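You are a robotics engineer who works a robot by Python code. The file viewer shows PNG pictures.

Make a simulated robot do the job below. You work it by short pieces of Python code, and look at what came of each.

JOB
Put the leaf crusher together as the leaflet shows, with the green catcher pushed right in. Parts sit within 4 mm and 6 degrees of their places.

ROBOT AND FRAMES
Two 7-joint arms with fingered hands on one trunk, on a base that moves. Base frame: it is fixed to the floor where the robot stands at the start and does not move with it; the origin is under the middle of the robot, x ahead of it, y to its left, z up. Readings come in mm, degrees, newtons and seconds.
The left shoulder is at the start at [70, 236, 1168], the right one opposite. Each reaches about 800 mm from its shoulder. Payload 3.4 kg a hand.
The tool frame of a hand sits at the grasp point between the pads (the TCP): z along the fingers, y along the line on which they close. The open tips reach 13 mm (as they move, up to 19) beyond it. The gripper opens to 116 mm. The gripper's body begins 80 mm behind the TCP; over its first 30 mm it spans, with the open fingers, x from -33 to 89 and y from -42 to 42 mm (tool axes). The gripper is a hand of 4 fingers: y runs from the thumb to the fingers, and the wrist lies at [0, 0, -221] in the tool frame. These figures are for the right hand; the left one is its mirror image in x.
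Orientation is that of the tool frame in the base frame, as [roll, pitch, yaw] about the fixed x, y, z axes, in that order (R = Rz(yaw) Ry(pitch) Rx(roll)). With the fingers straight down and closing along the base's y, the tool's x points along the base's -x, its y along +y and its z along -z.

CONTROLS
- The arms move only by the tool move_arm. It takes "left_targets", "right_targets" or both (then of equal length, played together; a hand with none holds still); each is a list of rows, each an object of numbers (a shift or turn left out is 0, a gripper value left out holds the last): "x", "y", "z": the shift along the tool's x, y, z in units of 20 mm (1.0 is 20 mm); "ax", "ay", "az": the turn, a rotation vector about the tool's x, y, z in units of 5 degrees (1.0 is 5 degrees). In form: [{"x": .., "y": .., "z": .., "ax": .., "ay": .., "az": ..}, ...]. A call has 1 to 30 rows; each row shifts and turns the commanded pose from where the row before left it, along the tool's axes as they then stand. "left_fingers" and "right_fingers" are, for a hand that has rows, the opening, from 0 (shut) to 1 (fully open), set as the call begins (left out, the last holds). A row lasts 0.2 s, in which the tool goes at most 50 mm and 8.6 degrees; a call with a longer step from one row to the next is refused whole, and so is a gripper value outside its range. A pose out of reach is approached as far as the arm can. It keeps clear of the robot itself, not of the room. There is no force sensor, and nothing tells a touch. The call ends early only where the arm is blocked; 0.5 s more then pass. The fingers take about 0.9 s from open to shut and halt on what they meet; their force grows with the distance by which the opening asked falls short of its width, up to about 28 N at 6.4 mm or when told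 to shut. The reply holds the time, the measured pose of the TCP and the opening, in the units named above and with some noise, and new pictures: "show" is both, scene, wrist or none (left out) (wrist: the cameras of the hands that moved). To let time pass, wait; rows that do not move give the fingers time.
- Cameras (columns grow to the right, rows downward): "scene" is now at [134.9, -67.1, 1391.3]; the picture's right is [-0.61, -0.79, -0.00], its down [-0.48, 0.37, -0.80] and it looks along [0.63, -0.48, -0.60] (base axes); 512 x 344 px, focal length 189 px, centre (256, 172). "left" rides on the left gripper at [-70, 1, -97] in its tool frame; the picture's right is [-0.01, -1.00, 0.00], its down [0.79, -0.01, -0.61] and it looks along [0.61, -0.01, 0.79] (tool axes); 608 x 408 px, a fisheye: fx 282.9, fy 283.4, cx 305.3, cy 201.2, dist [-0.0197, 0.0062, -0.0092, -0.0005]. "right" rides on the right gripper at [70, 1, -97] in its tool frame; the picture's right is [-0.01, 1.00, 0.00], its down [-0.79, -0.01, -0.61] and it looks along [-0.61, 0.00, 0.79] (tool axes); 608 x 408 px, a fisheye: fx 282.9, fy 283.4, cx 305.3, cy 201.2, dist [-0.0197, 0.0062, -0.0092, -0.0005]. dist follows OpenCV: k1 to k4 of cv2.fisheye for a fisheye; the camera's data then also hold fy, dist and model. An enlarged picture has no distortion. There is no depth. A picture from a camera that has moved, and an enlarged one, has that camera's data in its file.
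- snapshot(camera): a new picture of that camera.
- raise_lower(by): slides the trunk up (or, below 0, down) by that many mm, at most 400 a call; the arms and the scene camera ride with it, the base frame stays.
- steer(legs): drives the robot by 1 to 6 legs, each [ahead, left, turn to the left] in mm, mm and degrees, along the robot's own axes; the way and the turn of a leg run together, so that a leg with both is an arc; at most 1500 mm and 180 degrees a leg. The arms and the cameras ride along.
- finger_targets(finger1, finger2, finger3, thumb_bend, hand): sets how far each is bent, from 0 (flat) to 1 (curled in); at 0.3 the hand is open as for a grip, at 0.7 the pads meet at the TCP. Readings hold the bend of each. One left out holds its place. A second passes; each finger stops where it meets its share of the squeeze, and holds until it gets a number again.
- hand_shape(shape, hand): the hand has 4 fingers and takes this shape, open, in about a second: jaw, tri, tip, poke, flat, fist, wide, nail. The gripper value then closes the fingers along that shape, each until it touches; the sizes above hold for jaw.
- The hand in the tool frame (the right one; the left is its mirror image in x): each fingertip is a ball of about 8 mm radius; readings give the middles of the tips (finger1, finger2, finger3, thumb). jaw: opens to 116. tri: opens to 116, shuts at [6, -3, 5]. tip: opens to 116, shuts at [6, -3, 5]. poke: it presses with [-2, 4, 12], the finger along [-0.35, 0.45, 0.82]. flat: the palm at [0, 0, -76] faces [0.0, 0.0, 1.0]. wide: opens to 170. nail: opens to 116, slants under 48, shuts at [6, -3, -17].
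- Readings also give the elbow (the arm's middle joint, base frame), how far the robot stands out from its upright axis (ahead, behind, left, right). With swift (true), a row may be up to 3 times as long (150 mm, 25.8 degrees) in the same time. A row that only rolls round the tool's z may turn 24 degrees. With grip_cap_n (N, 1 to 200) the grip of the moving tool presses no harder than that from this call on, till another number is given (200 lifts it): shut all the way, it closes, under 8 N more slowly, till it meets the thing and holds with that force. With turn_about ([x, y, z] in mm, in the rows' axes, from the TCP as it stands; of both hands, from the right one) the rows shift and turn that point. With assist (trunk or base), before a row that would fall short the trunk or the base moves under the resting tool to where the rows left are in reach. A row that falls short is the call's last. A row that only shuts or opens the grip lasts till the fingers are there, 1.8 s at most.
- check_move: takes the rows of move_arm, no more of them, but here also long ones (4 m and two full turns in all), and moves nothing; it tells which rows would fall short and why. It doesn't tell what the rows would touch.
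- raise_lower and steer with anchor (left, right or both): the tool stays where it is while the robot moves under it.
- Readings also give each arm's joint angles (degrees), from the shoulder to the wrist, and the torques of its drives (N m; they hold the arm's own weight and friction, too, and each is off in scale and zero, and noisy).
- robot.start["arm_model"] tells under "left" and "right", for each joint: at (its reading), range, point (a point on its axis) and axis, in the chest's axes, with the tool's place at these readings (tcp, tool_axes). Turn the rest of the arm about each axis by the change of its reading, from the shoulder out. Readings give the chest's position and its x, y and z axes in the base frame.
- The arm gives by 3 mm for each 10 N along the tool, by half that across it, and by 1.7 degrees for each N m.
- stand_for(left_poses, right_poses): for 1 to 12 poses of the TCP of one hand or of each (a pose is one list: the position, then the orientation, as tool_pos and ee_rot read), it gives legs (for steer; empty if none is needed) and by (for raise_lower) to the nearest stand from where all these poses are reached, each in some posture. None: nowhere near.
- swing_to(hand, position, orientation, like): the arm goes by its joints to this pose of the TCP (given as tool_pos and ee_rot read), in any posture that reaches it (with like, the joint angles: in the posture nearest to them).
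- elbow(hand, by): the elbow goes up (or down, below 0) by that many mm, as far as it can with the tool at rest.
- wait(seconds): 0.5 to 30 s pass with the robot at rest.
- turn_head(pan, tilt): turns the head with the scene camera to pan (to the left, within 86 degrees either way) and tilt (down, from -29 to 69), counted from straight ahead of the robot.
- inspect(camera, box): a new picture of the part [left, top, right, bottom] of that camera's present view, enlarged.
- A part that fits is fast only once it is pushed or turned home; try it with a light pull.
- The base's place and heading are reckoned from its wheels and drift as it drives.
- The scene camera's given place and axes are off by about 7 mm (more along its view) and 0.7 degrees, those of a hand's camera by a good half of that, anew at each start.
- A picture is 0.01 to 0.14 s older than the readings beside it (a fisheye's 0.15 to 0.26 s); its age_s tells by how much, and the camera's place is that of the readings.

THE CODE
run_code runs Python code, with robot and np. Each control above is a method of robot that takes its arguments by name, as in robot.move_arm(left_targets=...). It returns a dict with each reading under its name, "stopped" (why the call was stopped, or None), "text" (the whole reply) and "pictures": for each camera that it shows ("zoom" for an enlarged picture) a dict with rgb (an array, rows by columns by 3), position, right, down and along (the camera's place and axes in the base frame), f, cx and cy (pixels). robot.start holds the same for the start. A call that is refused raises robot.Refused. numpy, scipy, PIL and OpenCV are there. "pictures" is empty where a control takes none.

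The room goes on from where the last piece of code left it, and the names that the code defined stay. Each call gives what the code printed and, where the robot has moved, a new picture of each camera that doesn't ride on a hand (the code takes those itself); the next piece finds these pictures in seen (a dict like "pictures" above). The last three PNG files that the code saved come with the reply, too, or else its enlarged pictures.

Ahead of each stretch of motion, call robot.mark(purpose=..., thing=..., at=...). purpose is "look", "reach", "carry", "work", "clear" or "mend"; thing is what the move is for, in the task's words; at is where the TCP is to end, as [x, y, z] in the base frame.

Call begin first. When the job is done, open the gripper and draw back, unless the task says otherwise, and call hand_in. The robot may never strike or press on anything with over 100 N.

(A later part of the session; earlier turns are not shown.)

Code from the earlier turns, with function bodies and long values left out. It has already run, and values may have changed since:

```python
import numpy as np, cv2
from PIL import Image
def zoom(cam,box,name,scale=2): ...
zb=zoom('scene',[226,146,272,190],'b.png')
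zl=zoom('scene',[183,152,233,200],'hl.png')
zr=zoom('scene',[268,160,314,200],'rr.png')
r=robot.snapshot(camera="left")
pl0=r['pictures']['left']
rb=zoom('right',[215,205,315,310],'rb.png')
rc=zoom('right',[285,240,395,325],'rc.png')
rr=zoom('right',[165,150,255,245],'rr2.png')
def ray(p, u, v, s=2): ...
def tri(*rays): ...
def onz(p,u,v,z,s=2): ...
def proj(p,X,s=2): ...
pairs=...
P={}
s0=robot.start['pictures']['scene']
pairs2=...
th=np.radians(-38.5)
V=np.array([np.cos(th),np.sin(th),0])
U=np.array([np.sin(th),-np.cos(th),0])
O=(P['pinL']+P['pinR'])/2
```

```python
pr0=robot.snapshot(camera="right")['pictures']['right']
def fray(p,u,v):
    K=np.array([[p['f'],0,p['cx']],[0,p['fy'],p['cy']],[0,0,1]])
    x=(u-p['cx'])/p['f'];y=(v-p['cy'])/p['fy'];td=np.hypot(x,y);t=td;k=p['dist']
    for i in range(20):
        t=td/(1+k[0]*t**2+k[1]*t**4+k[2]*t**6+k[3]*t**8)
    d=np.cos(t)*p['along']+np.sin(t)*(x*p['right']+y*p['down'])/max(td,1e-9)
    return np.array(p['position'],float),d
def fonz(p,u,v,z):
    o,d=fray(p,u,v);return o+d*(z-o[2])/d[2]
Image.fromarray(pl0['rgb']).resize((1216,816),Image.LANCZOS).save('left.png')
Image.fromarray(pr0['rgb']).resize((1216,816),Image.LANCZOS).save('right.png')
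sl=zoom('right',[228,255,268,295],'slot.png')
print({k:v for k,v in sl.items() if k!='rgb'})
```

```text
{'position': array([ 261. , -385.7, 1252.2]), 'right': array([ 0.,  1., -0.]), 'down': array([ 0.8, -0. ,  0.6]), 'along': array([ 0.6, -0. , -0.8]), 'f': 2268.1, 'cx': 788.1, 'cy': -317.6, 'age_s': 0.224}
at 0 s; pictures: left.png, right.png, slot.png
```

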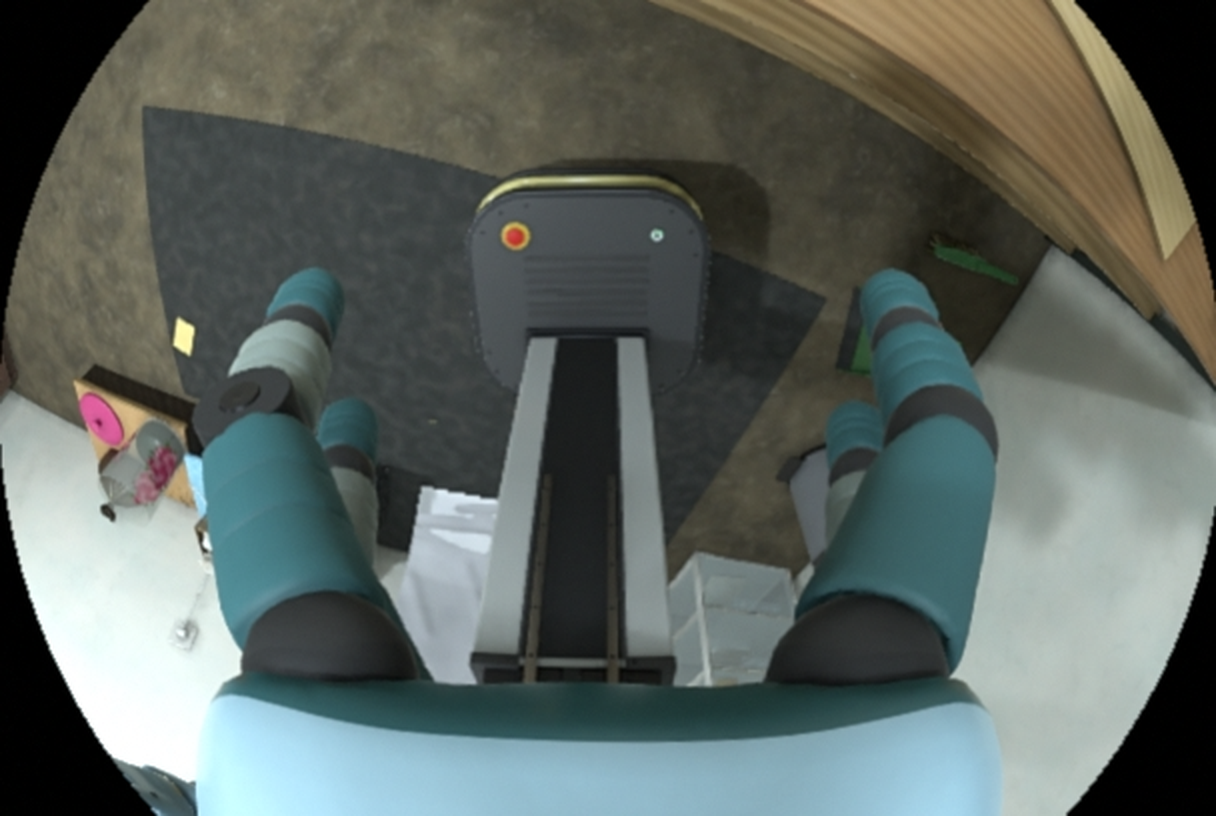

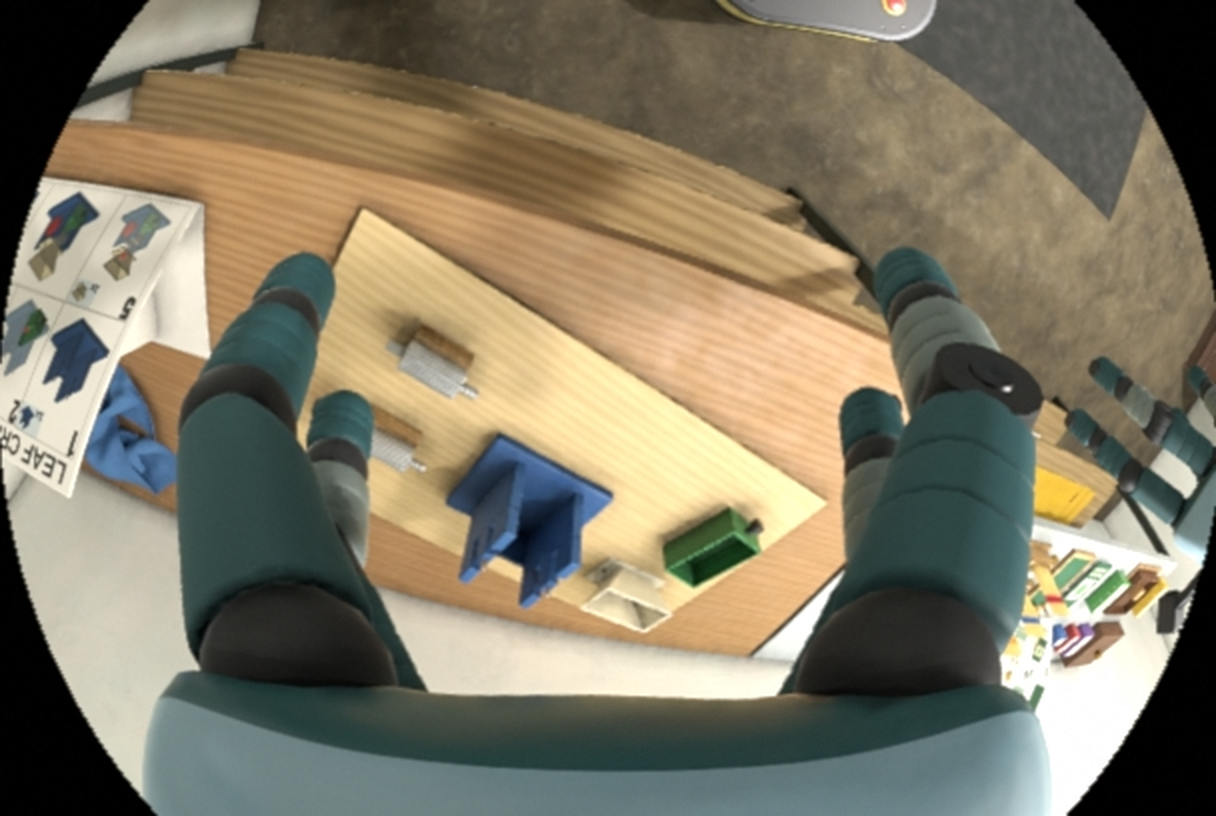

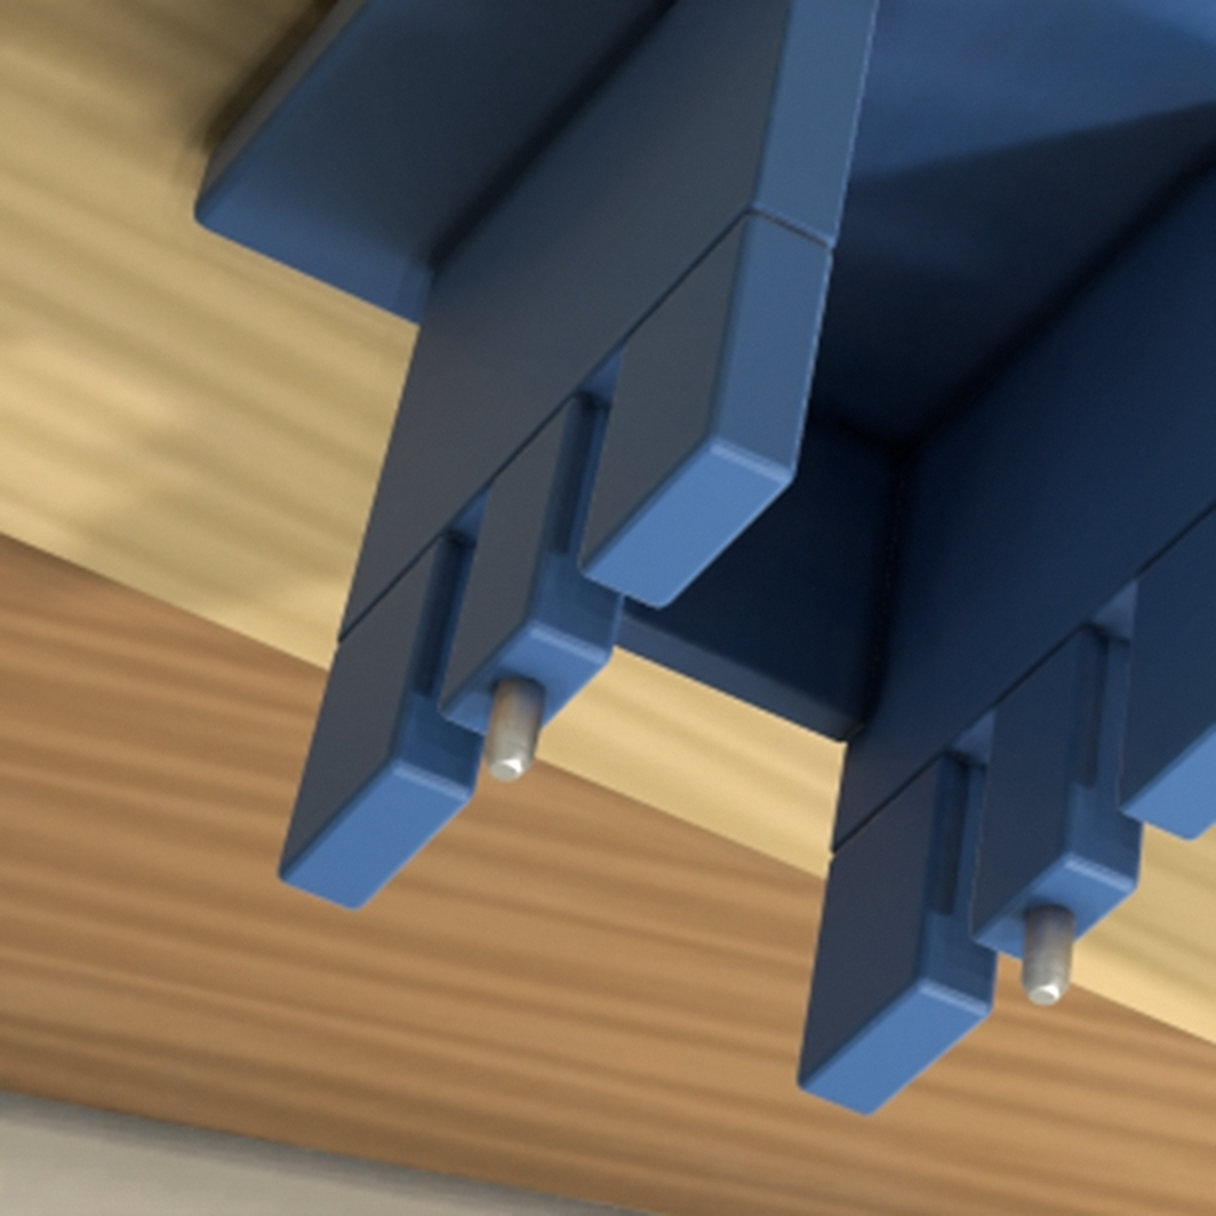

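```python
def L(X): X=np.array(X,float); return np.array([(X-O)@U,(X-O)@V,X[2]])
def W(l): return O+U*l[0]+V*l[1]+np.array([0,0,l[2]])
def onplane(p,u,v,n,d0,s=2):
    o,d=ray(p,u,v,s); return o+d*((d0-o@n)/(d@n))
for nm,(u,v) in dict(ft=(713,440),f_slot_top=(581,570),mid_f=(531,622),mid_b=(441,713),b_slot=(394,765),bt=(279,879),seamF=(748,212),s1a=(625,342),s1b=(577,394),s2a=(487,489),s2b=(443,534),seamB=(339,641),wb=(430,265)).items():
    print(nm,L(onplane(sl,u,v,U,O@U+43.5)))
print('back wall top', L(onplane(sl,845,742,U,O@U-31.5)),L(onplane(sl,868,722,U,O@U-31.5)),L(onplane(sl,900,452,U,O@U-31.5)))
for z in (150,250,300):
  print(z,[fonz(pl0,u/2,v/2,z)[:2] for u,v in [(590,176),(510,182),(478,210),(466,250),(470,320),(480,370),(670,182),(703,215),(712,255),(705,330),(695,370)]])
for u,v in [(80,120),(250,140),(400,176),(600,232),(880,340)]:
    X=fonz(pr0,u/2,v/2,798);print(X, X[0]*.939-X[1]*.344)
print('leg foot',fonz(pr0,790/2,190/2,0),fonz(pr0,262/2,44/2,0),onz(s0,191,334,0,1))
print('green',fonz(pl0,935/2,245/2,0),fonz(pl0,850/2,330/2,0))
f1=zoom('scene',[280,90,360,190],'f1.png')
f2=zoom('scene',[90,190,205,290],'f2.png')
```

```text
ft [ 43.5 -52.5 917.2]
f_slot_top [ 43.5 -23.2 917.2]
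mid_f [ 43.5 -11.8 917.7]
mid_b [ 43.5   9.3 918.2]
b_slot [ 43.5  20.4 919.3]
bt [ 43.5  49.3 919.5]
seamF [ 43.5 -50.  881.2]
s1a [ 43.5 -21.6 882. ]
s1b [ 43.5 -10.3 882.6]
s2a [ 43.5  11.7 883.3]
s2b [ 43.5  22.9 883.3]
seamB [ 43.5  50.2 883.5]
wb [ 43.5  53.3 817.3]
back wall top [-31.5  50.7 865.3] [-31.5  44.7 865.5] [-31.5  47.3 816.8]
150 [array([220.2,  -1.9]), array([211.8, 144.5]), array([159.2, 209.1]), array([ 77.8, 240.8]), array([-79.3, 250.6]), array([-204.9,  244.1]), array([ 211.4, -146.7]), array([ 149.2, -211.9]), array([  67.9, -236. ]), array([-100.7, -237.6]), array([-201.3, -225.7])]
250 [array([245.9,  -5.6]), array([238.4, 126.3]), array([191. , 184.6]), array([117.7, 213.1]), array([-23.9, 221.9]), array([-137.1,  216.1]), array([ 238. , -136.1]), array([ 182. , -194.8]), array([ 108.7, -216.5]), array([ -43.2, -218. ]), array([-133.8, -207.2])]
300 [array([258.8,  -7.4]), array([251.6, 117.2]), array([206.9, 172.3]), array([137.6, 199.3]), array([  3.8, 207.6]), array([-103.2,  202.1]), array([ 251.3, -130.7]), array([ 198.4, -186.2]), array([ 129.1, -206.7]), array([ -14.5, -208.1]), array([-100.1, -198. ])]
[ 213.6 -965.5  798. ] 532.7094476441882
[ 306.9 -711.2  798. ] 532.8059347771876
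[ 365.1 -564.7  798. ] 537.1373946739003
[ 426.1 -396.7  798. ] 536.5726444992724
[ 529.9 -116.7  798. ] 537.7485982357957
leg foot [599.3  26.    0. ] [  149.3 -1204.3     0. ] [600.4  46.9   0. ]
green [  80.4 -825.2    0. ] [-172.  -642.4    0. ]
at 0 s; pictures: f1.png, f2.png
```

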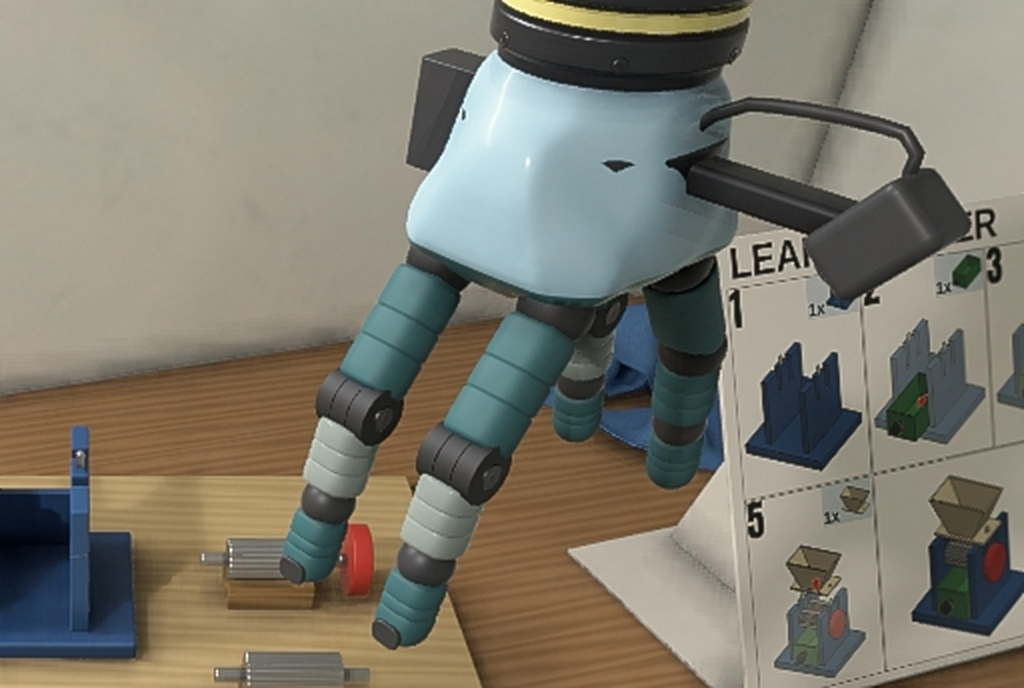

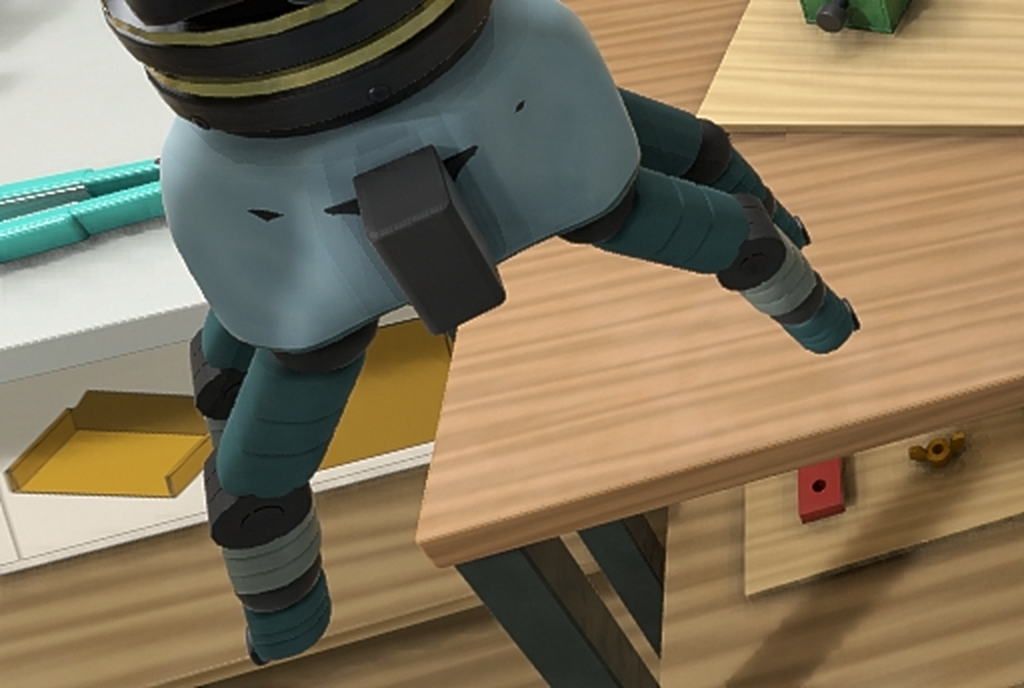

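```python
from scipy.spatial.transform import Rotation as Rot
from scipy.optimize import least_squares
print('estop',tri(fray(pl0,515/2,236/2),fray(pr0,895/2,2/2)))
for z in (50,100,150,200): print(z,fonz(pl0,590/2,176/2,z),fonz(pr0,800/2,34/2,z))
AM=robot.start['arm_model']
def fk(hand,q):
    m=AM[hand];R=np.eye(3);t=np.zeros(3);pts=[]
    for i in range(7):
        a=np.array(m['axis'][i]);a=a/np.linalg.norm(a);p=np.array(m['point'][i])
        pts.append(R@p+t)
        Ri=Rot.from_rotvec(a*np.radians(q[i]-m['at'][i])).as_matrix()
        t=R@(p-Ri@p)+t;R=R@Ri
    return R@np.array(m['tcp'])+t, R@np.array(m['tool_axes']).T, pts
for h in ('left','right'):
    p,R,pts=fk(h,AM[h]['at']);print(p,R)
    best=0
    for e in range(2,30,2):
        q=np.array(AM[h]['at']);q[3]=e;p,R,pts=fk(h,q);print(e,round(np.linalg.norm(pts[5]-pts[1])),end='; ')
    print()
def Rtool(zdir,ydir):
    z=np.array(zdir,float);z/=np.linalg.norm(z);y=np.array(ydir,float);y=y-z*(y@z);y/=np.linalg.norm(y)
    return np.column_stack([np.cross(y,z),y,z])
def rpy(R): return Rot.from_matrix(R).as_euler('xyz',degrees=True)
def Rr(e): return Rot.from_euler('xyz',e,degrees=True).as_matrix()
Z=np.array([0,0,1.])
def pose(l,R): return list(map(float,W(l)))+list(map(float,rpy(R)))
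a=np.radians(40)
Rc=Rtool(V*np.sin(a)-Z*np.cos(a),-U)
for sgn in (1,-1):
  Rv=Rtool(-Z,sgn*V)
  for sg2 in (1,-1):
    Rv2=Rtool(-Z,sg2*V)
    lp=[pose([-225,-105,825],Rc),pose([0,-90,840],Rc),pose([-195,60,845],Rv),pose([0,0,990],Rv)]
    rp=[pose([174,-113,836],Rv2),pose([173,7,836],Rv2),pose([0,17,888],Rv2),pose([0,17,960],Rv2)]
    r=robot.stand_for(left_poses=lp,right_poses=rp);print(sgn,sg2,r['text'])
```

```text
estop (array([134.6, 127.2, 234.5]), [np.float64(0.8443930716697974), np.float64(0.834116381506825)])
50 [194.4   1.7  50. ] [228.2   3.6  50. ]
100 [207.3  -0.1 100. ] [229.6 -12.6 100. ]
150 [220.2  -1.9 150. ] [230.9 -28.8 150. ]
200 [233.   -3.8 200. ] [232.3 -45.  200. ]
[ 393.6  -25.6 -103.1] [[-1.  0.  0.]
 [-0.  1. -0.]
 [-0. -0. -1.]]
2 578; 4 579; 6 579; 8 580; 10 580; 12 580; 14 580; 16 579; 18 579; 20 578; 22 577; 24 576; 26 575; 28 574; 
[ 312.1 -369.9   -7.5] [[-1.  0.  0.]
 [ 0.  1. -0.]
 [-0. -0. -1.]]
2 578; 4 579; 6 579; 8 580; 10 580; 12 580; 14 580; 16 579; 18 579; 20 578; 22 577; 24 576; 26 575; 28 574; 
1 1 legs: None
by: None
1 -1 legs: None
by: None
-1 1 legs: None
by: None
-1 -1 legs: None
by: None
at 0 s; pictures: scene
```

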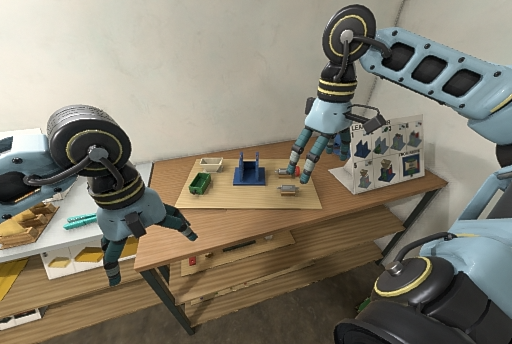

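```python
nT=np.array([.939,-.344,0]);tT=np.array([-.344,-.939,0])
# shelf edges
for z in (80,120,160,200):
    print(z,[round(fonz(pr0,u/2,v/2,z)@nT) for u,v in [(300,56),(520,101),(700,158)]],[round(onz(s0,u,v,z,1)@nT) for u,v in [(250,309),(330,283)]])
print('leaflet',onz(s0,354,194,798,1),onz(s0,424,178,798,1),onz(s0,329,170,798,1))
o,d=ray(s0,422,114,1);X0=onz(s0,424,178,798,1)
print('leaflet top approx',o+d*np.linalg.norm((X0-o)[:2])/np.linalg.norm(d[:2]))
def ik(hand,p,R,q0,w=0.02,qref=None):
    rg=np.array(AM[hand]['range']);qref=q0 if qref is None else qref
    def res(q):
        pp,RR,_=fk(hand,q)
        return np.r_[pp-p,200*Rot.from_matrix(RR@R.T).as_rotvec(),w*(q-qref)]
    s=least_squares(res,np.clip(q0,rg[:,0]+5.1,rg[:,1]-5.1),bounds=(rg[:,0]+5,rg[:,1]-5))
    return s.x,np.linalg.norm(s.fun[:6])
def tilt(a,ydir):
    a=np.radians(a);return Rtool(V*np.sin(a)-Z*np.cos(a),ydir)
def tiltV(a,sg):
    a=np.radians(a);return Rtool(V*np.sin(a)-Z*np.cos(a),sg*(V*np.cos(a)+Z*np.sin(a)))
def test(cx,cy,hd,sg,dz=0):
    Rb=Rot.from_euler('z',hd,degrees=True).as_matrix();c=np.array([cx,cy,0])+Rb@np.array([6.5,-8,1170+dz])
    seq=[([-200,-100,950],tilt(35,-U)),([-228,-105,826],tilt(35,-U)),([0,-140,842],tilt(35,-U)),([0,-85,840],tilt(35,-U)),([100,-120,930],tilt(20,-U+sg*V)),
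         ([174,-113,840],tiltV(0,sg)),([0,16,960],tiltV(0,sg)),([0,16,892],tiltV(0,sg)),([173,7,840],tiltV(0,sg)),([0,-16,960],tiltV(50,sg)),([0,-16,890],tiltV(50,sg)),([0,-80,945],tiltV(50,sg)),([-195,60,920],tiltV(0,sg)),([-195,60,840],tiltV(0,sg)),([0,0,990],tiltV(0,sg))]
    q=np.array(AM['left']['at'])
    for l,R in seq:
        q,e=ik('left',Rb.T@(W(l)-c),Rb.T@R,q)
        el=L(c+Rb@fk('left',q)[2][3])
        print(l,np.round(q),round(e,1),np.round(el))
for sg in (-1,1):
    print('sg',sg);test(159,-285,-55,sg)
```

```text
80 [562, 562, 556] [539, 522]
120 [555, 556, 550] [528, 510]
160 [549, 549, 543] [516, 499]
200 [543, 543, 537] [504, 488]
leaflet [ 356.7 -793.   798. ] [  206. -1177.   798.] [ 535.3 -858.6  798. ]
leaflet top approx [  341.2 -1159.9  1087.6]
sg -1
[-200, -100, 950] [  89.  129.  -97.  131. -108.   52.  -66.] 0.0 [-270. -522. 1162.]
[-228, -105, 826] [  92.  123. -122.  118. -124.   32.  -63.] 0.0 [-275. -500. 1144.]
[0, -140, 842] [  83.   87. -121.  139. -155.   63.    0.] 27.2 [-256. -332. 1146.]
[0, -85, 840] [  85.   86. -119.  135. -154.   61.   -2.] 0.0 [-253. -326. 1147.]
[100, -120, 930] [  95.   67. -102.  136. -114.   83.   41.] 0.0 [-199. -248. 1171.]
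[174, -113, 840] [  81.   45.  -99.  107. -100.   78.   80.] 0.0 [-112. -194. 1130.]
[0, 16, 960] [ 92.  61. -91.  86. -89.  92.  41.] 0.0 [-179. -231. 1172.]
[0, 16, 892] [ 86.  61. -94.  85. -92.  83.  41.] 0.0 [-177. -229. 1152.]
[173, 7, 840] [ 80.  34. -95.  73. -95.  78.  57.] 0.0 [ -61. -178. 1125.]
[0, -16, 960] [  80.   89.  -95.  137. -151.   65.   81.] 0.0 [-259. -337. 1157.]
[0, -16, 890] [ 114.   81. -142.  130. -159.   59.   93.] 10.2 [-244. -307. 1169.]
[0, -80, 945] [ 121.   89. -139.  139. -148.   67.   82.] 42.7 [-260. -338. 1158.]
[-195, 60, 920] [ 100.   65. -113.   55.  -79.   82.    5.] 0.1 [-192. -242. 1180.]
[-195, 60, 840] [  88.   61. -113.   49.  -74.   71.    2.] 0.0 [-179. -231. 1151.]
[0, 0, 990] [ 110.   63. -108.   91.  -81.   90.   43.] 0.0 [-187. -241. 1208.]
sg 1
[-200, -100, 950] [  89.  129.  -97.  131. -108.   52.  -66.] 0.0 [-270. -522. 1162.]
[-228, -105, 826] [  92.  123. -122.  118. -124.   32.  -63.] 0.0 [-275. -500. 1144.]
[0, -140, 842] [  83.   87. -121.  139. -155.   63.    0.] 27.2 [-256. -332. 1146.]
[0, -85, 840] [  85.   86. -119.  135. -154.   61.   -2.] 0.0 [-253. -326. 1147.]
[100, -120, 930] [ 100.   66. -108.  136. -113.   81.  -45.] 0.0 [-197. -247. 1182.]
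[174, -113, 840] [  88.   44. -107.  106.  -97.   74. -100.] 0.0 [-107. -190. 1150.]
[0, 16, 960] [  99.   61.  -99.   86.  -86.   89. -139.] 0.0 [-178. -231. 1185.]
[0, 16, 892] [  92.   60. -102.   85.  -88.   80. -139.] 0.0 [-175. -228. 1165.]
[173, 7, 840] [  85.   33. -102.   73.  -90.   75. -123.] 0.0 [ -58. -176. 1140.]
[0, -16, 960] [  86.   89. -101.  137. -151.   65.  -99.] 0.0 [-259. -337. 1157.]
[0, -16, 890] [ 114.   81. -142.  130. -159.   59.  -87.] 10.2 [-244. -307. 1169.]
[0, -80, 945] [ 121.   89. -139.  139. -148.   67.  -98.] 42.7 [-259. -338. 1158.]
[-195, 60, 920] [  91.   69.  -97.   63.  -90.   84. -167.] 15.7 [-206. -256. 1164.]
[-195, 60, 840] [  79.   66.  -94.   60.  -90.   74. -167.] 18.0 [-198. -250. 1137.]
[0, 0, 990] [  95.   64.  -89.   91.  -88.   96. -136.] 0.0 [-187. -238. 1179.]
at 0 s; pictures: none, as the robot has not moved
```

```python
sh=zoom('scene',[170,220,400,343],'shelf.png')
import time
def seqposes(sg):
    return [([-228,-105,826],tilt(35,-U)),([0,-135,842],tilt(35,-U)),
         ([174,-113,840],tiltV(0,sg)),([0,16,892],tiltV(0,sg)),([173,7,840],tiltV(0,sg)),([0,-16,960],tiltV(48,sg)),([0,-16,890],tiltV(48,sg)),([0,-55,925],tiltV(48,sg)),([-195,60,920],tiltV(0,sg)),([-195,60,840],tiltV(0,sg)),([0,0,990],tiltV(0,sg))]
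rgL=np.array(AM['left']['range'])
def ikc(p,R,q0):
    mid=rgL.mean(1);half=(rgL[:,1]-rgL[:,0])/2
    def res(q):
        pp,RR,_=fk('left',q)
        return np.r_[pp-p,200*Rot.from_matrix(RR@R.T).as_rotvec(),2*((q-mid)/half)**4]
    s=least_squares(res,q0,max_nfev=40)
    return s.x,np.linalg.norm(s.fun[:6])
def score(n,t,hd,dz,sg=-1,verbose=False):
    cxy=nT*n+tT*t
    Rb=Rot.from_euler('z',hd,degrees=True).as_matrix();c=cxy+Rb@np.array([6.5,-8,1170+dz])
    q=np.array([90,100,-100,110,-110,50,-50.]);m=[]
    for l,R in seqposes(sg):
        q,e=ikc(Rb.T@(W(l)-c),Rb.T@R,q)
        mg=np.minimum(q-rgL[:,0],rgL[:,1]-q)
        m.append(min(mg.min(),mg[3]-0)-3*e)
        if verbose: print(l,np.round(q),round(e,1),np.round(L(c+Rb@fk('left',q)[2][3])))
    return np.round(m)
t0=time.time()
for n,t,hd,dz in [(247,213,-55,0),(247,213,-55,100),(247,140,-55,0),(247,140,-55,80),(247,150,-45,0),(247,150,-45,80),(247,200,-45,80),(247,100,-55,60)]:
    print(n,t,hd,dz,score(n,t,hd,dz))
print(time.time()-t0)
```

```text
247 213 -55 0 [26. -1. 37. 33. 37.  8.  2.  2.  8. -6. 18.]
247 213 -55 100 [ -3. -36. -56. -39. -50. -33. -35. -33. -56. -64. -43.]
247 140 -55 0 [20.  6. 37. 33. 36. 15.  5.  8. 29. 37. 26.]
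247 140 -55 80 [-6. -4. 42. 40. 31.  4. -6. -5. 37. 28. 32.]
247 150 -45 0 [25. 12. 37. 33.  7. 20.  9. 11. 26.  4. 27.]
247 150 -45 80 [ -23.  -55.  -69.  -61. -116.  -53.  -53.  -54.  -91. -120.  -64.]
247 200 -45 80 [ 12.  -6.  42.  39.  25.   5.  -6.  -5.  16. -29.  32.]
247 100 -55 60 [ 1.  4. 41. 38. -9. 10.  1.  2. 35. 29. 31.]
11.829256296157837
at 0 s; pictures: shelf.png
```

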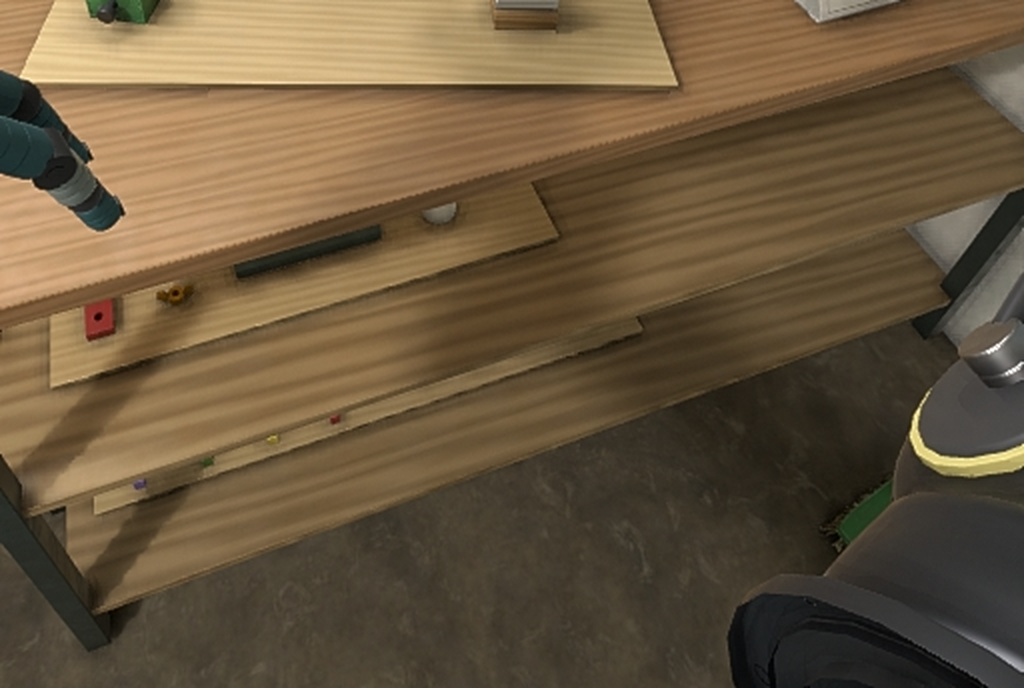

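```python
for z in (80,120,160):
    print(z,[round(onz(sh,u,v,z)@nT) for u,v in [(100,610),(500,467),(945,302)]])
def ikc(p,R,q0):
    mid=rgL.mean(1);half=(rgL[:,1]-rgL[:,0])/2
    def res(q,w):
        pp,RR,_=fk('left',q)
        return np.r_[pp-p,200*Rot.from_matrix(RR@R.T).as_rotvec(),w*((q-mid)/half)**4]
    s=least_squares(res,q0,max_nfev=25,args=(20,))
    s=least_squares(res,s.x,max_nfev=8,args=(0.5,))
    return s.x,np.linalg.norm(s.fun[:6])
t0=time.time()
for n,t,hd,dz in [(247,150,-50,0),(247,150,-50,-60),(247,150,-50,50),(247,120,-50,0),(247,120,-55,0),(240,120,-55,-40),(247,180,-50,0),(247,100,-60,0),(235,120,-60,0)]:
    print(n,t,hd,dz,score(n,t,hd,dz))
print(time.time()-t0)
print(score(247,130,-50,0,verbose=True))
```

```text
80 [556, 554, 559]
120 [544, 542, 546]
160 [532, 529, 534]
247 150 -50 0 [22.  9. 37. 33. 30. 18.  7.  9. 29. 34. 26.]
247 150 -50 -60 [17.  3. 35. 29. 32. 18. 16.  9. 24. 31. 22.]
247 150 -50 50 [ 9.  2. 40. 37. 24. 10. -0.  1. 34. 20. 30.]
247 120 -50 0 [19. 13. 37. 33.  5. 20.  9. 12. 29. 31. 27.]
247 120 -55 0 [17.  8. 37. 33. 32. 18.  7.  9. 29. 37. 26.]
240 120 -55 -40 [16.  5. 36. 30. 33. 18. 13. 11. 26. 33. 23.]
247 180 -50 0 [24.  6. 37. 33. 36. 15.  5.  8. 29. 36. 26.]
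247 100 -60 0 [15.  7. 37. 33. 36. 16.  6.  9. 29. 37. 25.]
235 120 -60 0 [19.  6. 37. 33. 36. 16.  6.  8. 29. 37. 25.]
13.522871732711792
[-228, -105, 826] [  52.   99.  -87.  122. -144.   36.  -24.] 0.0 [-367. -446. 1175.]
[0, -135, 842] [  73.   61. -105.  133. -153.   76.    7.] 0.0 [-288. -301. 1115.]
[174, -113, 840] [  83.   19. -100.   81.  -95.   78.   75.] 0.0 [-104. -218. 1129.]
[0, 16, 892] [ 88.  35. -98.  65. -88.  82.  42.] 0.0 [-178. -228. 1155.]
[173, 7, 840] [ 79.  -2. -92.  27. -93.  80.  41.] 0.0 [  -3. -236. 1116.]
[0, -16, 960] [  90.   60. -101.  122. -145.   73.   87.] 0.0 [-281. -287. 1160.]
[0, -16, 890] [  82.   57. -106.  118. -156.   68.   93.] 0.0 [-272. -281. 1134.]
[0, -55, 925] [  85.   61. -105.  129. -153.   75.   93.] 0.0 [-287. -293. 1146.]
[-195, 60, 920] [ 89.  44. -96.  42. -86.  86.  10.] 0.0 [-218. -243. 1162.]
[-195, 60, 840] [ 78.  39. -90.  34. -90.  79.   6.] 0.0 [-199. -239. 1120.]
[0, 0, 990] [ 103.   38. -104.   72.  -78.   88.   44.] 0.0 [-192. -237. 1214.]
[20. 11. 37. 33. 21. 19.  8. 11. 29. 32. 27.]
at 0 s; pictures: none, as the robot has not moved
```

```python
robot.mark(purpose="reach",thing="green catcher",at=[float(x) for x in W([-228,-105,826])])
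r=robot.steer(legs=[[150,-60,-50],[130,-28,0]])
print(r['text'])
r=robot.turn_head(pan=30,tilt=47)
last=r
print(r['text'])
```

```text
time_s: 4.7
left_tool_pos: [401.8, -573.8, 1062.9]
left_ee_rot: [179.9, -0.1, 130.0]
left_opening: 115.9
left_shape: jaw
left_bend: [0.3, 0.3, 0.3, 0.3]
left_fingertips: [[-18.5, 66.0, 5.1], [19.0, 65.3, 5.1], [18.8, -66.2, 5.7], [-19.1, -65.9, 4.3]]
left_joint angles: [100.1, 8.3, -79.9, 90.2, -80.2, 101.6, -6.3]
left_joint torques: [11.86, 1.57, 6.31, -0.88, -0.01, 0.04, 0.02]
left_elbow: [575.5, -334.6, 1222.7]
right_tool_pos: [85.8, -734.2, 1155.1]
right_ee_rot: [-179.8, -0.1, 130.1]
right_opening: 116.1
right_shape: jaw
right_bend: [0.3, 0.3, 0.3, 0.3]
right_fingertips: [[19.3, 66.4, 4.7], [-19.0, 65.9, 5.3], [-18.7, -65.9, 5.1], [19.6, -65.9, 5.3]]
right_joint angles: [24.8, 108.7, 5.7, 114.9, -59.8, 109.2, 116.9]
right_joint torques: [3.84, 8.51, 4.64, -2.01, 0.14, 0.09, 0.02]
right_elbow: [-172.2, -596.9, 1262.7]
trunk travel left (down, up): [-675.0, 265.0]
robot x, y, heading: [168.4, -236.2, -50.1]
stands out: [506.0, 263.0, 311.0, 562.0]
chest position: [177.7, -239.0, 1168.7]
chest axes: [[0.6427, -0.7661, -0.0082], [0.7661, 0.6427, -0.0039], [0.0082, -0.0037, 1.0]]
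head pan, tilt: [-37.5, 36.6]
time_s: 6.5
left_tool_pos: [401.5, -573.3, 1063.1]
left_ee_rot: [-180.0, -0.1, 130.0]
left_opening: 115.9
left_shape: jaw
left_bend: [0.3, 0.3, 0.3, 0.3]
left_fingertips: [[-18.5, 66.0, 5.1], [19.0, 65.3, 5.1], [18.8, -66.2, 5.7], [-19.1, -65.9, 4.3]]
left_joint angles: [100.1, 8.4, -79.9, 90.2, -80.2, 101.6, -6.3]
left_joint torques: [11.76, 1.49, 6.14, -1.12, -0.06, 0.01, 0.0]
left_elbow: [575.5, -334.6, 1222.7]
right_tool_pos: [87.1, -732.8, 1154.7]
right_ee_rot: [-179.8, 0.0, 130.1]
right_opening: 116.1
right_shape: jaw
right_bend: [0.3, 0.3, 0.3, 0.3]
right_fingertips: [[19.3, 66.4, 4.7], [-19.0, 65.9, 5.3], [-18.7, -65.9, 5.1], [19.6, -65.9, 5.3]]
right_joint angles: [24.6, 108.7, 5.8, 115.0, -59.7, 109.1, 117.0]
right_joint torques: [2.91, 8.42, 4.72, -2.07, 0.06, 0.01, -0.01]
right_elbow: [-175.0, -595.8, 1260.6]
trunk travel left (down, up): [-675.0, 265.0]
robot x, y, heading: [168.4, -236.2, -50.1]
stands out: [505.0, 263.0, 312.0, 561.0]
chest position: [177.6, -238.5, 1168.7]
chest axes: [[0.6427, -0.7661, -0.0077], [0.7661, 0.6428, -0.0041], [0.0081, -0.0033, 1.0]]
head pan, tilt: [30.1, 47.0]
at 6 s; pictures: scene
```

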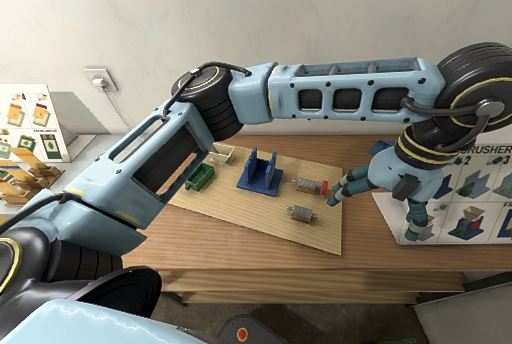

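```python
b2=zoom('scene',[232,142,288,200],'b2.png')
c2=zoom('scene',[178,138,240,196],'c2.png')
r2=zoom('scene',[282,172,336,228],'r2.png')
for z in (b2,c2,r2): print({k:np.round(v,4) for k,v in z.items() if k!='rgb'})
for k in ('pinL','pinR','plate FL top','plate FR top'): print(k,proj(b2,P[k]))
```

```text
{'position': array([ 291. , -306.1, 1373.6]), 'right': array([-0.3, -0.9, -0. ]), 'down': array([-0.7,  0.3, -0.7]), 'along': array([ 0.6, -0.2, -0.7]), 'f': np.float64(1118.4), 'cx': np.float64(232.3), 'cy': np.float64(177.9), 'age_s': np.float64(0.026)}
{'position': array([ 291. , -306.1, 1373.6]), 'right': array([-0.3, -0.9, -0. ]), 'down': array([-0.7,  0.3, -0.7]), 'along': array([ 0.6, -0.2, -0.7]), 'f': np.float64(1118.4), 'cx': np.float64(534.8), 'cy': np.float64(201.7), 'age_s': np.float64(0.026)}
{'position': array([ 291. , -306.1, 1373.6]), 'right': array([-0.3, -0.9, -0. ]), 'down': array([-0.7,  0.3, -0.7]), 'along': array([ 0.6, -0.2, -0.7]), 'f': np.float64(1158.4), 'cx': np.float64(-69.6), 'cy': np.float64(0.0), 'age_s': np.float64(0.026)}
pinL [405.3 144.9]
pinR [652.3 198.7]
plate FL top [234.  512.3]
plate FR top [694.5 636.3]
at 6 s; pictures: b2.png, c2.png, r2.png
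```

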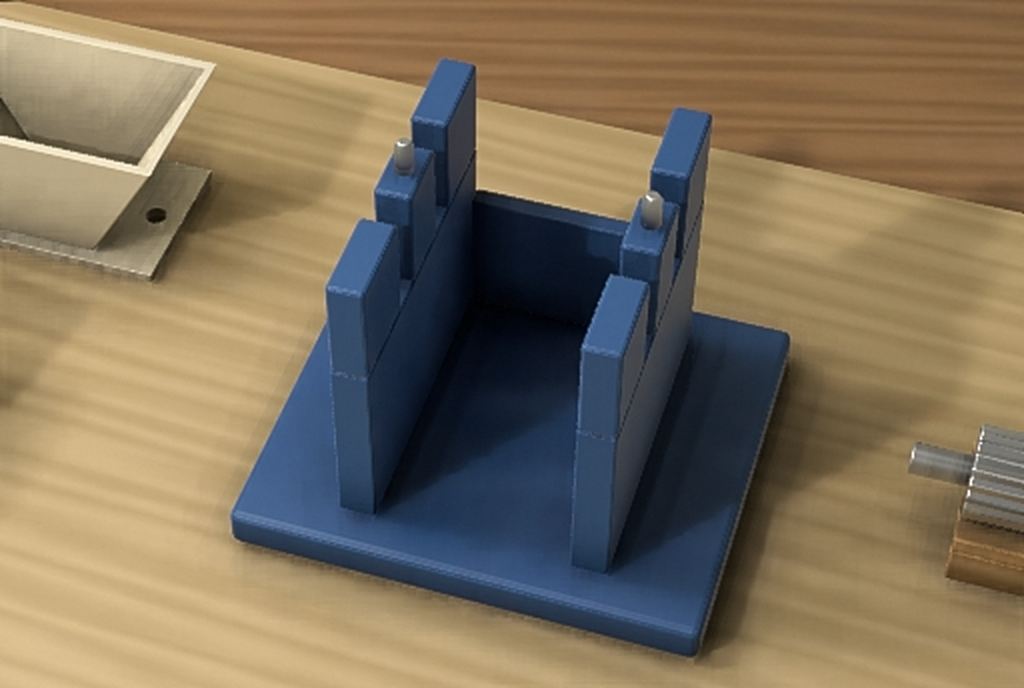

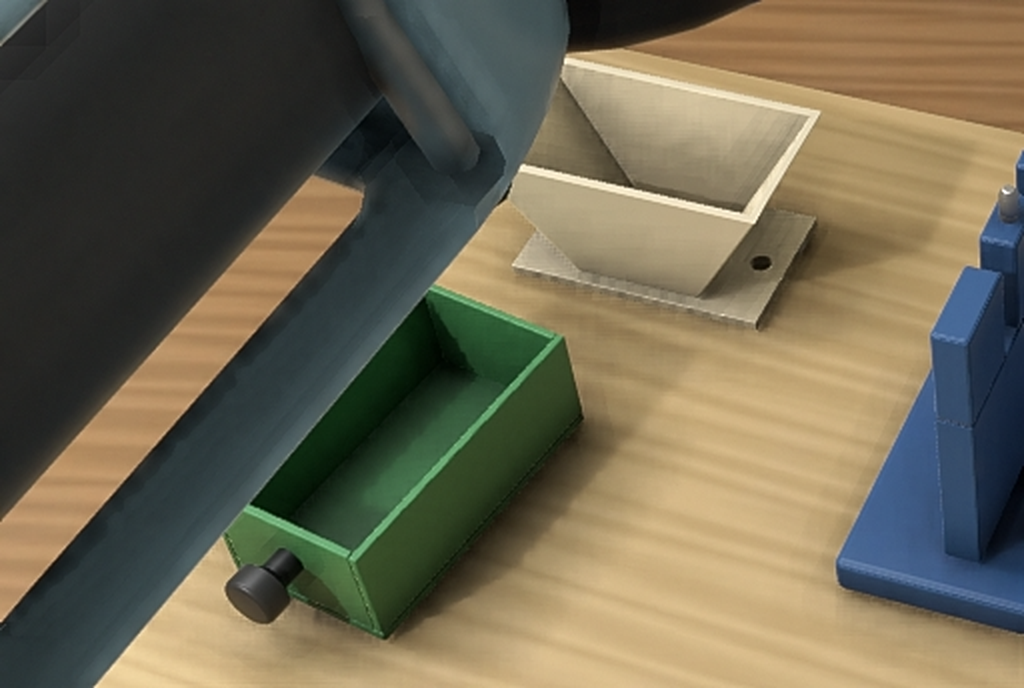

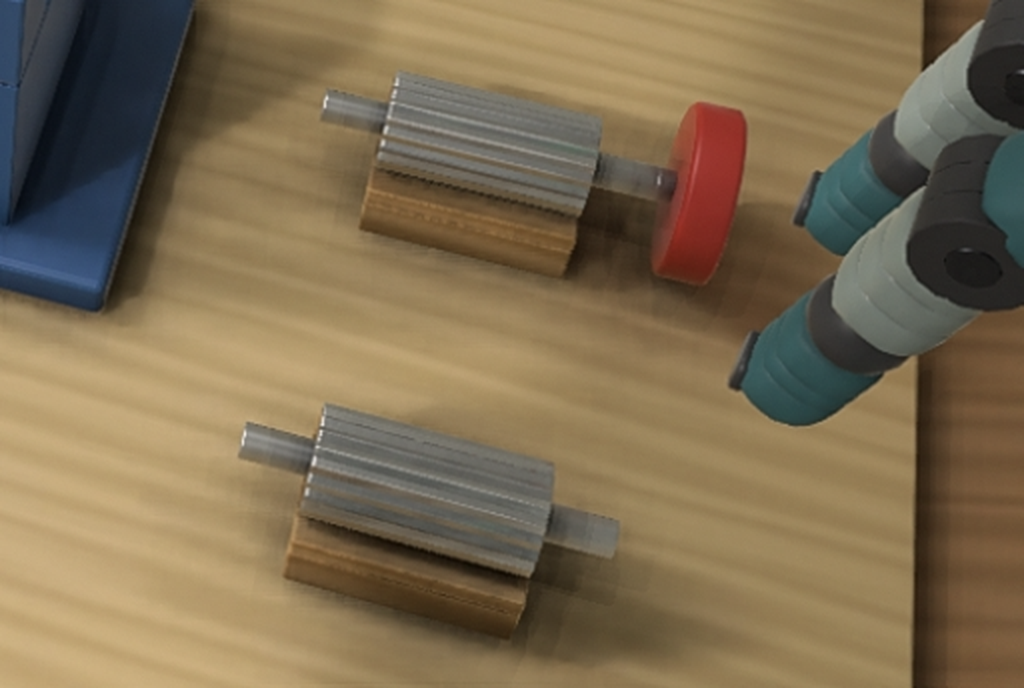

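```python
from scipy.spatial.transform import Slerp
from scipy.interpolate import CubicSpline, PchipInterpolator
def meas(r,h='left'): return np.array(r[h+'_tool_pos'],float),Rr(r[h+'_ee_rot'])
cmd=list(meas(last))
def path_rows(wps,start=None,vmax=40.,wmax=7.,ease=True,blend=30.,nmin=1):
    """wps: list of (pos,R) in base frame; smooth path through them"""
    p0,R0=start if start is not None else cmd
    ps=[np.array(p0,float)]+[np.array(w[0],float) for w in wps];Rs=[R0]+[w[1] for w in wps]
    T=[0]
    for i in range(1,len(ps)):
        ang=np.degrees(Rot.from_matrix(Rs[i-1].T@Rs[i]).magnitude())
        T.append(T[-1]+max(np.linalg.norm(ps[i]-ps[i-1])/vmax,ang/wmax,1e-3))
    T=np.array(T)
    if len(ps)>2:
        pl=np.array([L(p) for p in ps]);f=PchipInterpolator(T,pl);pos=lambda t:W(f(t))
    else: pos=lambda t:ps[0]+(ps[1]-ps[0])*t/T[-1]
    sl_=Slerp(T,Rot.from_matrix(Rs))
    n=max(int(np.ceil(T[-1]))+(2 if ease else 0),nmin)
    while True:
        w=np.ones(n)
        if ease and n>=4: w[0]=.45;w[1]=.85;w[-2]=.7;w[-1]=.3
        ts=np.r_[0,np.cumsum(w)];ts=ts/ts[-1]*T[-1]
        rows=[];p,R=ps[0],Rs[0];ok=True;pts=[]
        for t in ts[1:]:
            t=min(t,T[-1]);pn=pos(t);Rn=sl_(t).as_matrix()
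            d=R.T@(pn-p);rv=np.degrees(Rot.from_matrix(R.T@Rn).as_rotvec())
            if np.linalg.norm(d)>49 or np.linalg.norm(rv)>8.4: ok=False
            rows.append(dict(x=d[0]/20,y=d[1]/20,z=d[2]/20,ax=rv[0]/5,ay=rv[1]/5,az=rv[2]/5));p,R=pn,Rn;pts.append(L(pn))
        if ok: break
        n+=1
    return [{k:float(v) for k,v in r_.items()} for r_ in rows],(ps[-1],Rs[-1]),pts
def report(r):
    p,R=meas(r)
    print('t',r['time_s'],'stopped',r['stopped'],'| local',L(p),'cmd',L(cmd[0]),'| rot err',np.degrees(Rot.from_matrix(R@cmd[1].T).as_rotvec()).round(2))
    print('open',r['left_opening'],'tips',r['left_fingertips'],'bend',r['left_bend'])
    print('q',r['left_joint angles'],'tau',r['left_joint torques'],'elbow',L(r['left_elbow']),'chest',r['chest position'])
def go(wps,fingers=None,cap=None,extra=0,**kw):
    global last,cmd
    rows,end,pts=path_rows(wps,**kw)
    rows+= [dict(x=0.)]*extra
    args=dict(left_targets=rows)
    if fingers is not None: args['left_fingers']=float(fingers)
    if cap is not None: args['grip_cap_n']=cap
    r=robot.move_arm(**args);last=r;cmd=[end[0],end[1]];report(r)
    return r
def chk(wps,**kw):
    rows,end,pts=path_rows(wps,**kw)
    r=robot.check_move(left_targets=rows);print(len(rows),'rows',r['text']);return end,pts
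def grip(f,cap=None):
    global last
    args=dict(left_targets=[dict(x=0.)],left_fingers=float(f))
    if cap is not None: args['grip_cap_n']=cap
    r=robot.move_arm(**args);last=r;report(r);return r
def mark(purpose,thing,p): robot.mark(purpose=purpose,thing=thing,at=[float(x) for x in p])
def Rz(a): return Rot.from_euler('z',a,degrees=True).as_matrix()
cy=-9.27
Rcat=Rz(cy)@tilt(30,-U)
Vc=Rz(cy)@V;Uc=Rz(cy)@U
cf=W([-231.7,-124.6,803.5])
tipmid=cf+Vc*23.5+Z*22.5
gcat=tipmid-Rcat[:,2]*11
pre=gcat-Rcat[:,2]*75
print(L(gcat),L(pre))
e,pts=chk([(pre,Rcat)]);print(np.array(pts))
e,pts=chk([(pre,Rcat),(gcat,Rcat)])
```

```text
[-228.8 -106.8  835.5] [-234.8 -143.8  900.5]
16 rows every row is in reach
left fingertips at the last pose, as now bent (base frame): [[830.0, -182.0, 905.0], [807.0, -157.0, 886.0], [710.0, -246.0, 886.0], [732.0, -270.0, 905.0]]
[[ 259.8 -205.5 1058. ]
 [ 229.5 -201.8 1048.3]
 [ 193.7 -197.3 1036.9]
 [ 158.  -192.8 1025.6]
 [ 122.3 -188.4 1014.2]
 [  86.6 -183.9 1002.8]
 [  50.9 -179.5  991.5]
 [  15.2 -175.   980.1]
 [ -20.5 -170.6  968.7]
 [ -56.3 -166.1  957.3]
 [ -92.  -161.7  946. ]
 [-127.7 -157.2  934.6]
 [-163.4 -152.8  923.2]
 [-199.1 -148.3  911.9]
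 [-224.1 -145.2  903.9]
 [-234.8 -143.8  900.5]]
23 rows every row is in reach
left fingertips at the last pose, as now bent (base frame): [[855.0, -209.0, 840.0], [833.0, -185.0, 821.0], [735.0, -274.0, 821.0], [758.0, -298.0, 840.0]]
at 6 s; pictures: scene
```

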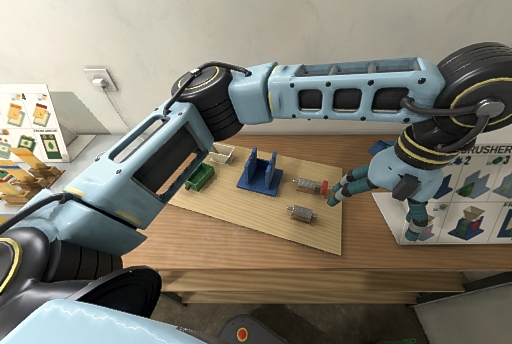

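```python
mark("reach","green catcher",gcat)
r=go([(pre,Rcat)],fingers=0.68)
def snap(cam,name=None,scale=2):
    r=robot.snapshot(camera=cam);p=r['pictures'][cam]
    if name: Image.fromarray(p['rgb']).resize((p['rgb'].shape[1]*scale,p['rgb'].shape[0]*scale),Image.LANCZOS).save(name)
    return p
pA=snap('left','left.png')
print({k:v for k,v in pA.items() if k!='rgb'})
print(robot.snapshot(camera='left').keys())
```

```text
t 11.0 stopped None | local [-235.1 -145.2  897.5] cmd [-234.8 -143.8  900.5] | rot err [ 0.  -0.2 -0.1]
open 78.8 tips [[-18.9, 48.0, 4.9], [19.3, 48.2, 4.6], [19.3, -46.9, 3.8], [-19.0, -48.0, 5.8]] bend [0.43, 0.43, 0.43, 0.43]
q [79.5, 119.5, -98.0, 129.2, -106.5, 44.0, -72.5] tau [1.25, 2.8, 5.51, 0.38, -0.18, -0.34, -0.01] elbow [-328.  -542.2 1184.9] chest [177.9, -236.1, 1166.8]
{'position': array([ 776.6, -218.7, 1015.5]), 'right': array([-0.7, -0.7,  0. ]), 'down': array([-0.7,  0.7,  0.1]), 'along': array([-0.1,  0.1, -1. ]), 'f': 282.9, 'cx': 305.3, 'cy': 201.2, 'fy': 283.4, 'dist': array([-0.,  0., -0., -0.]), 'model': 'fisheye', 'age_s': 0.209}
dict_keys(['stopped', 'text', 'taken', 'pictures'])
at 11 s; pictures: scene, left.png
```

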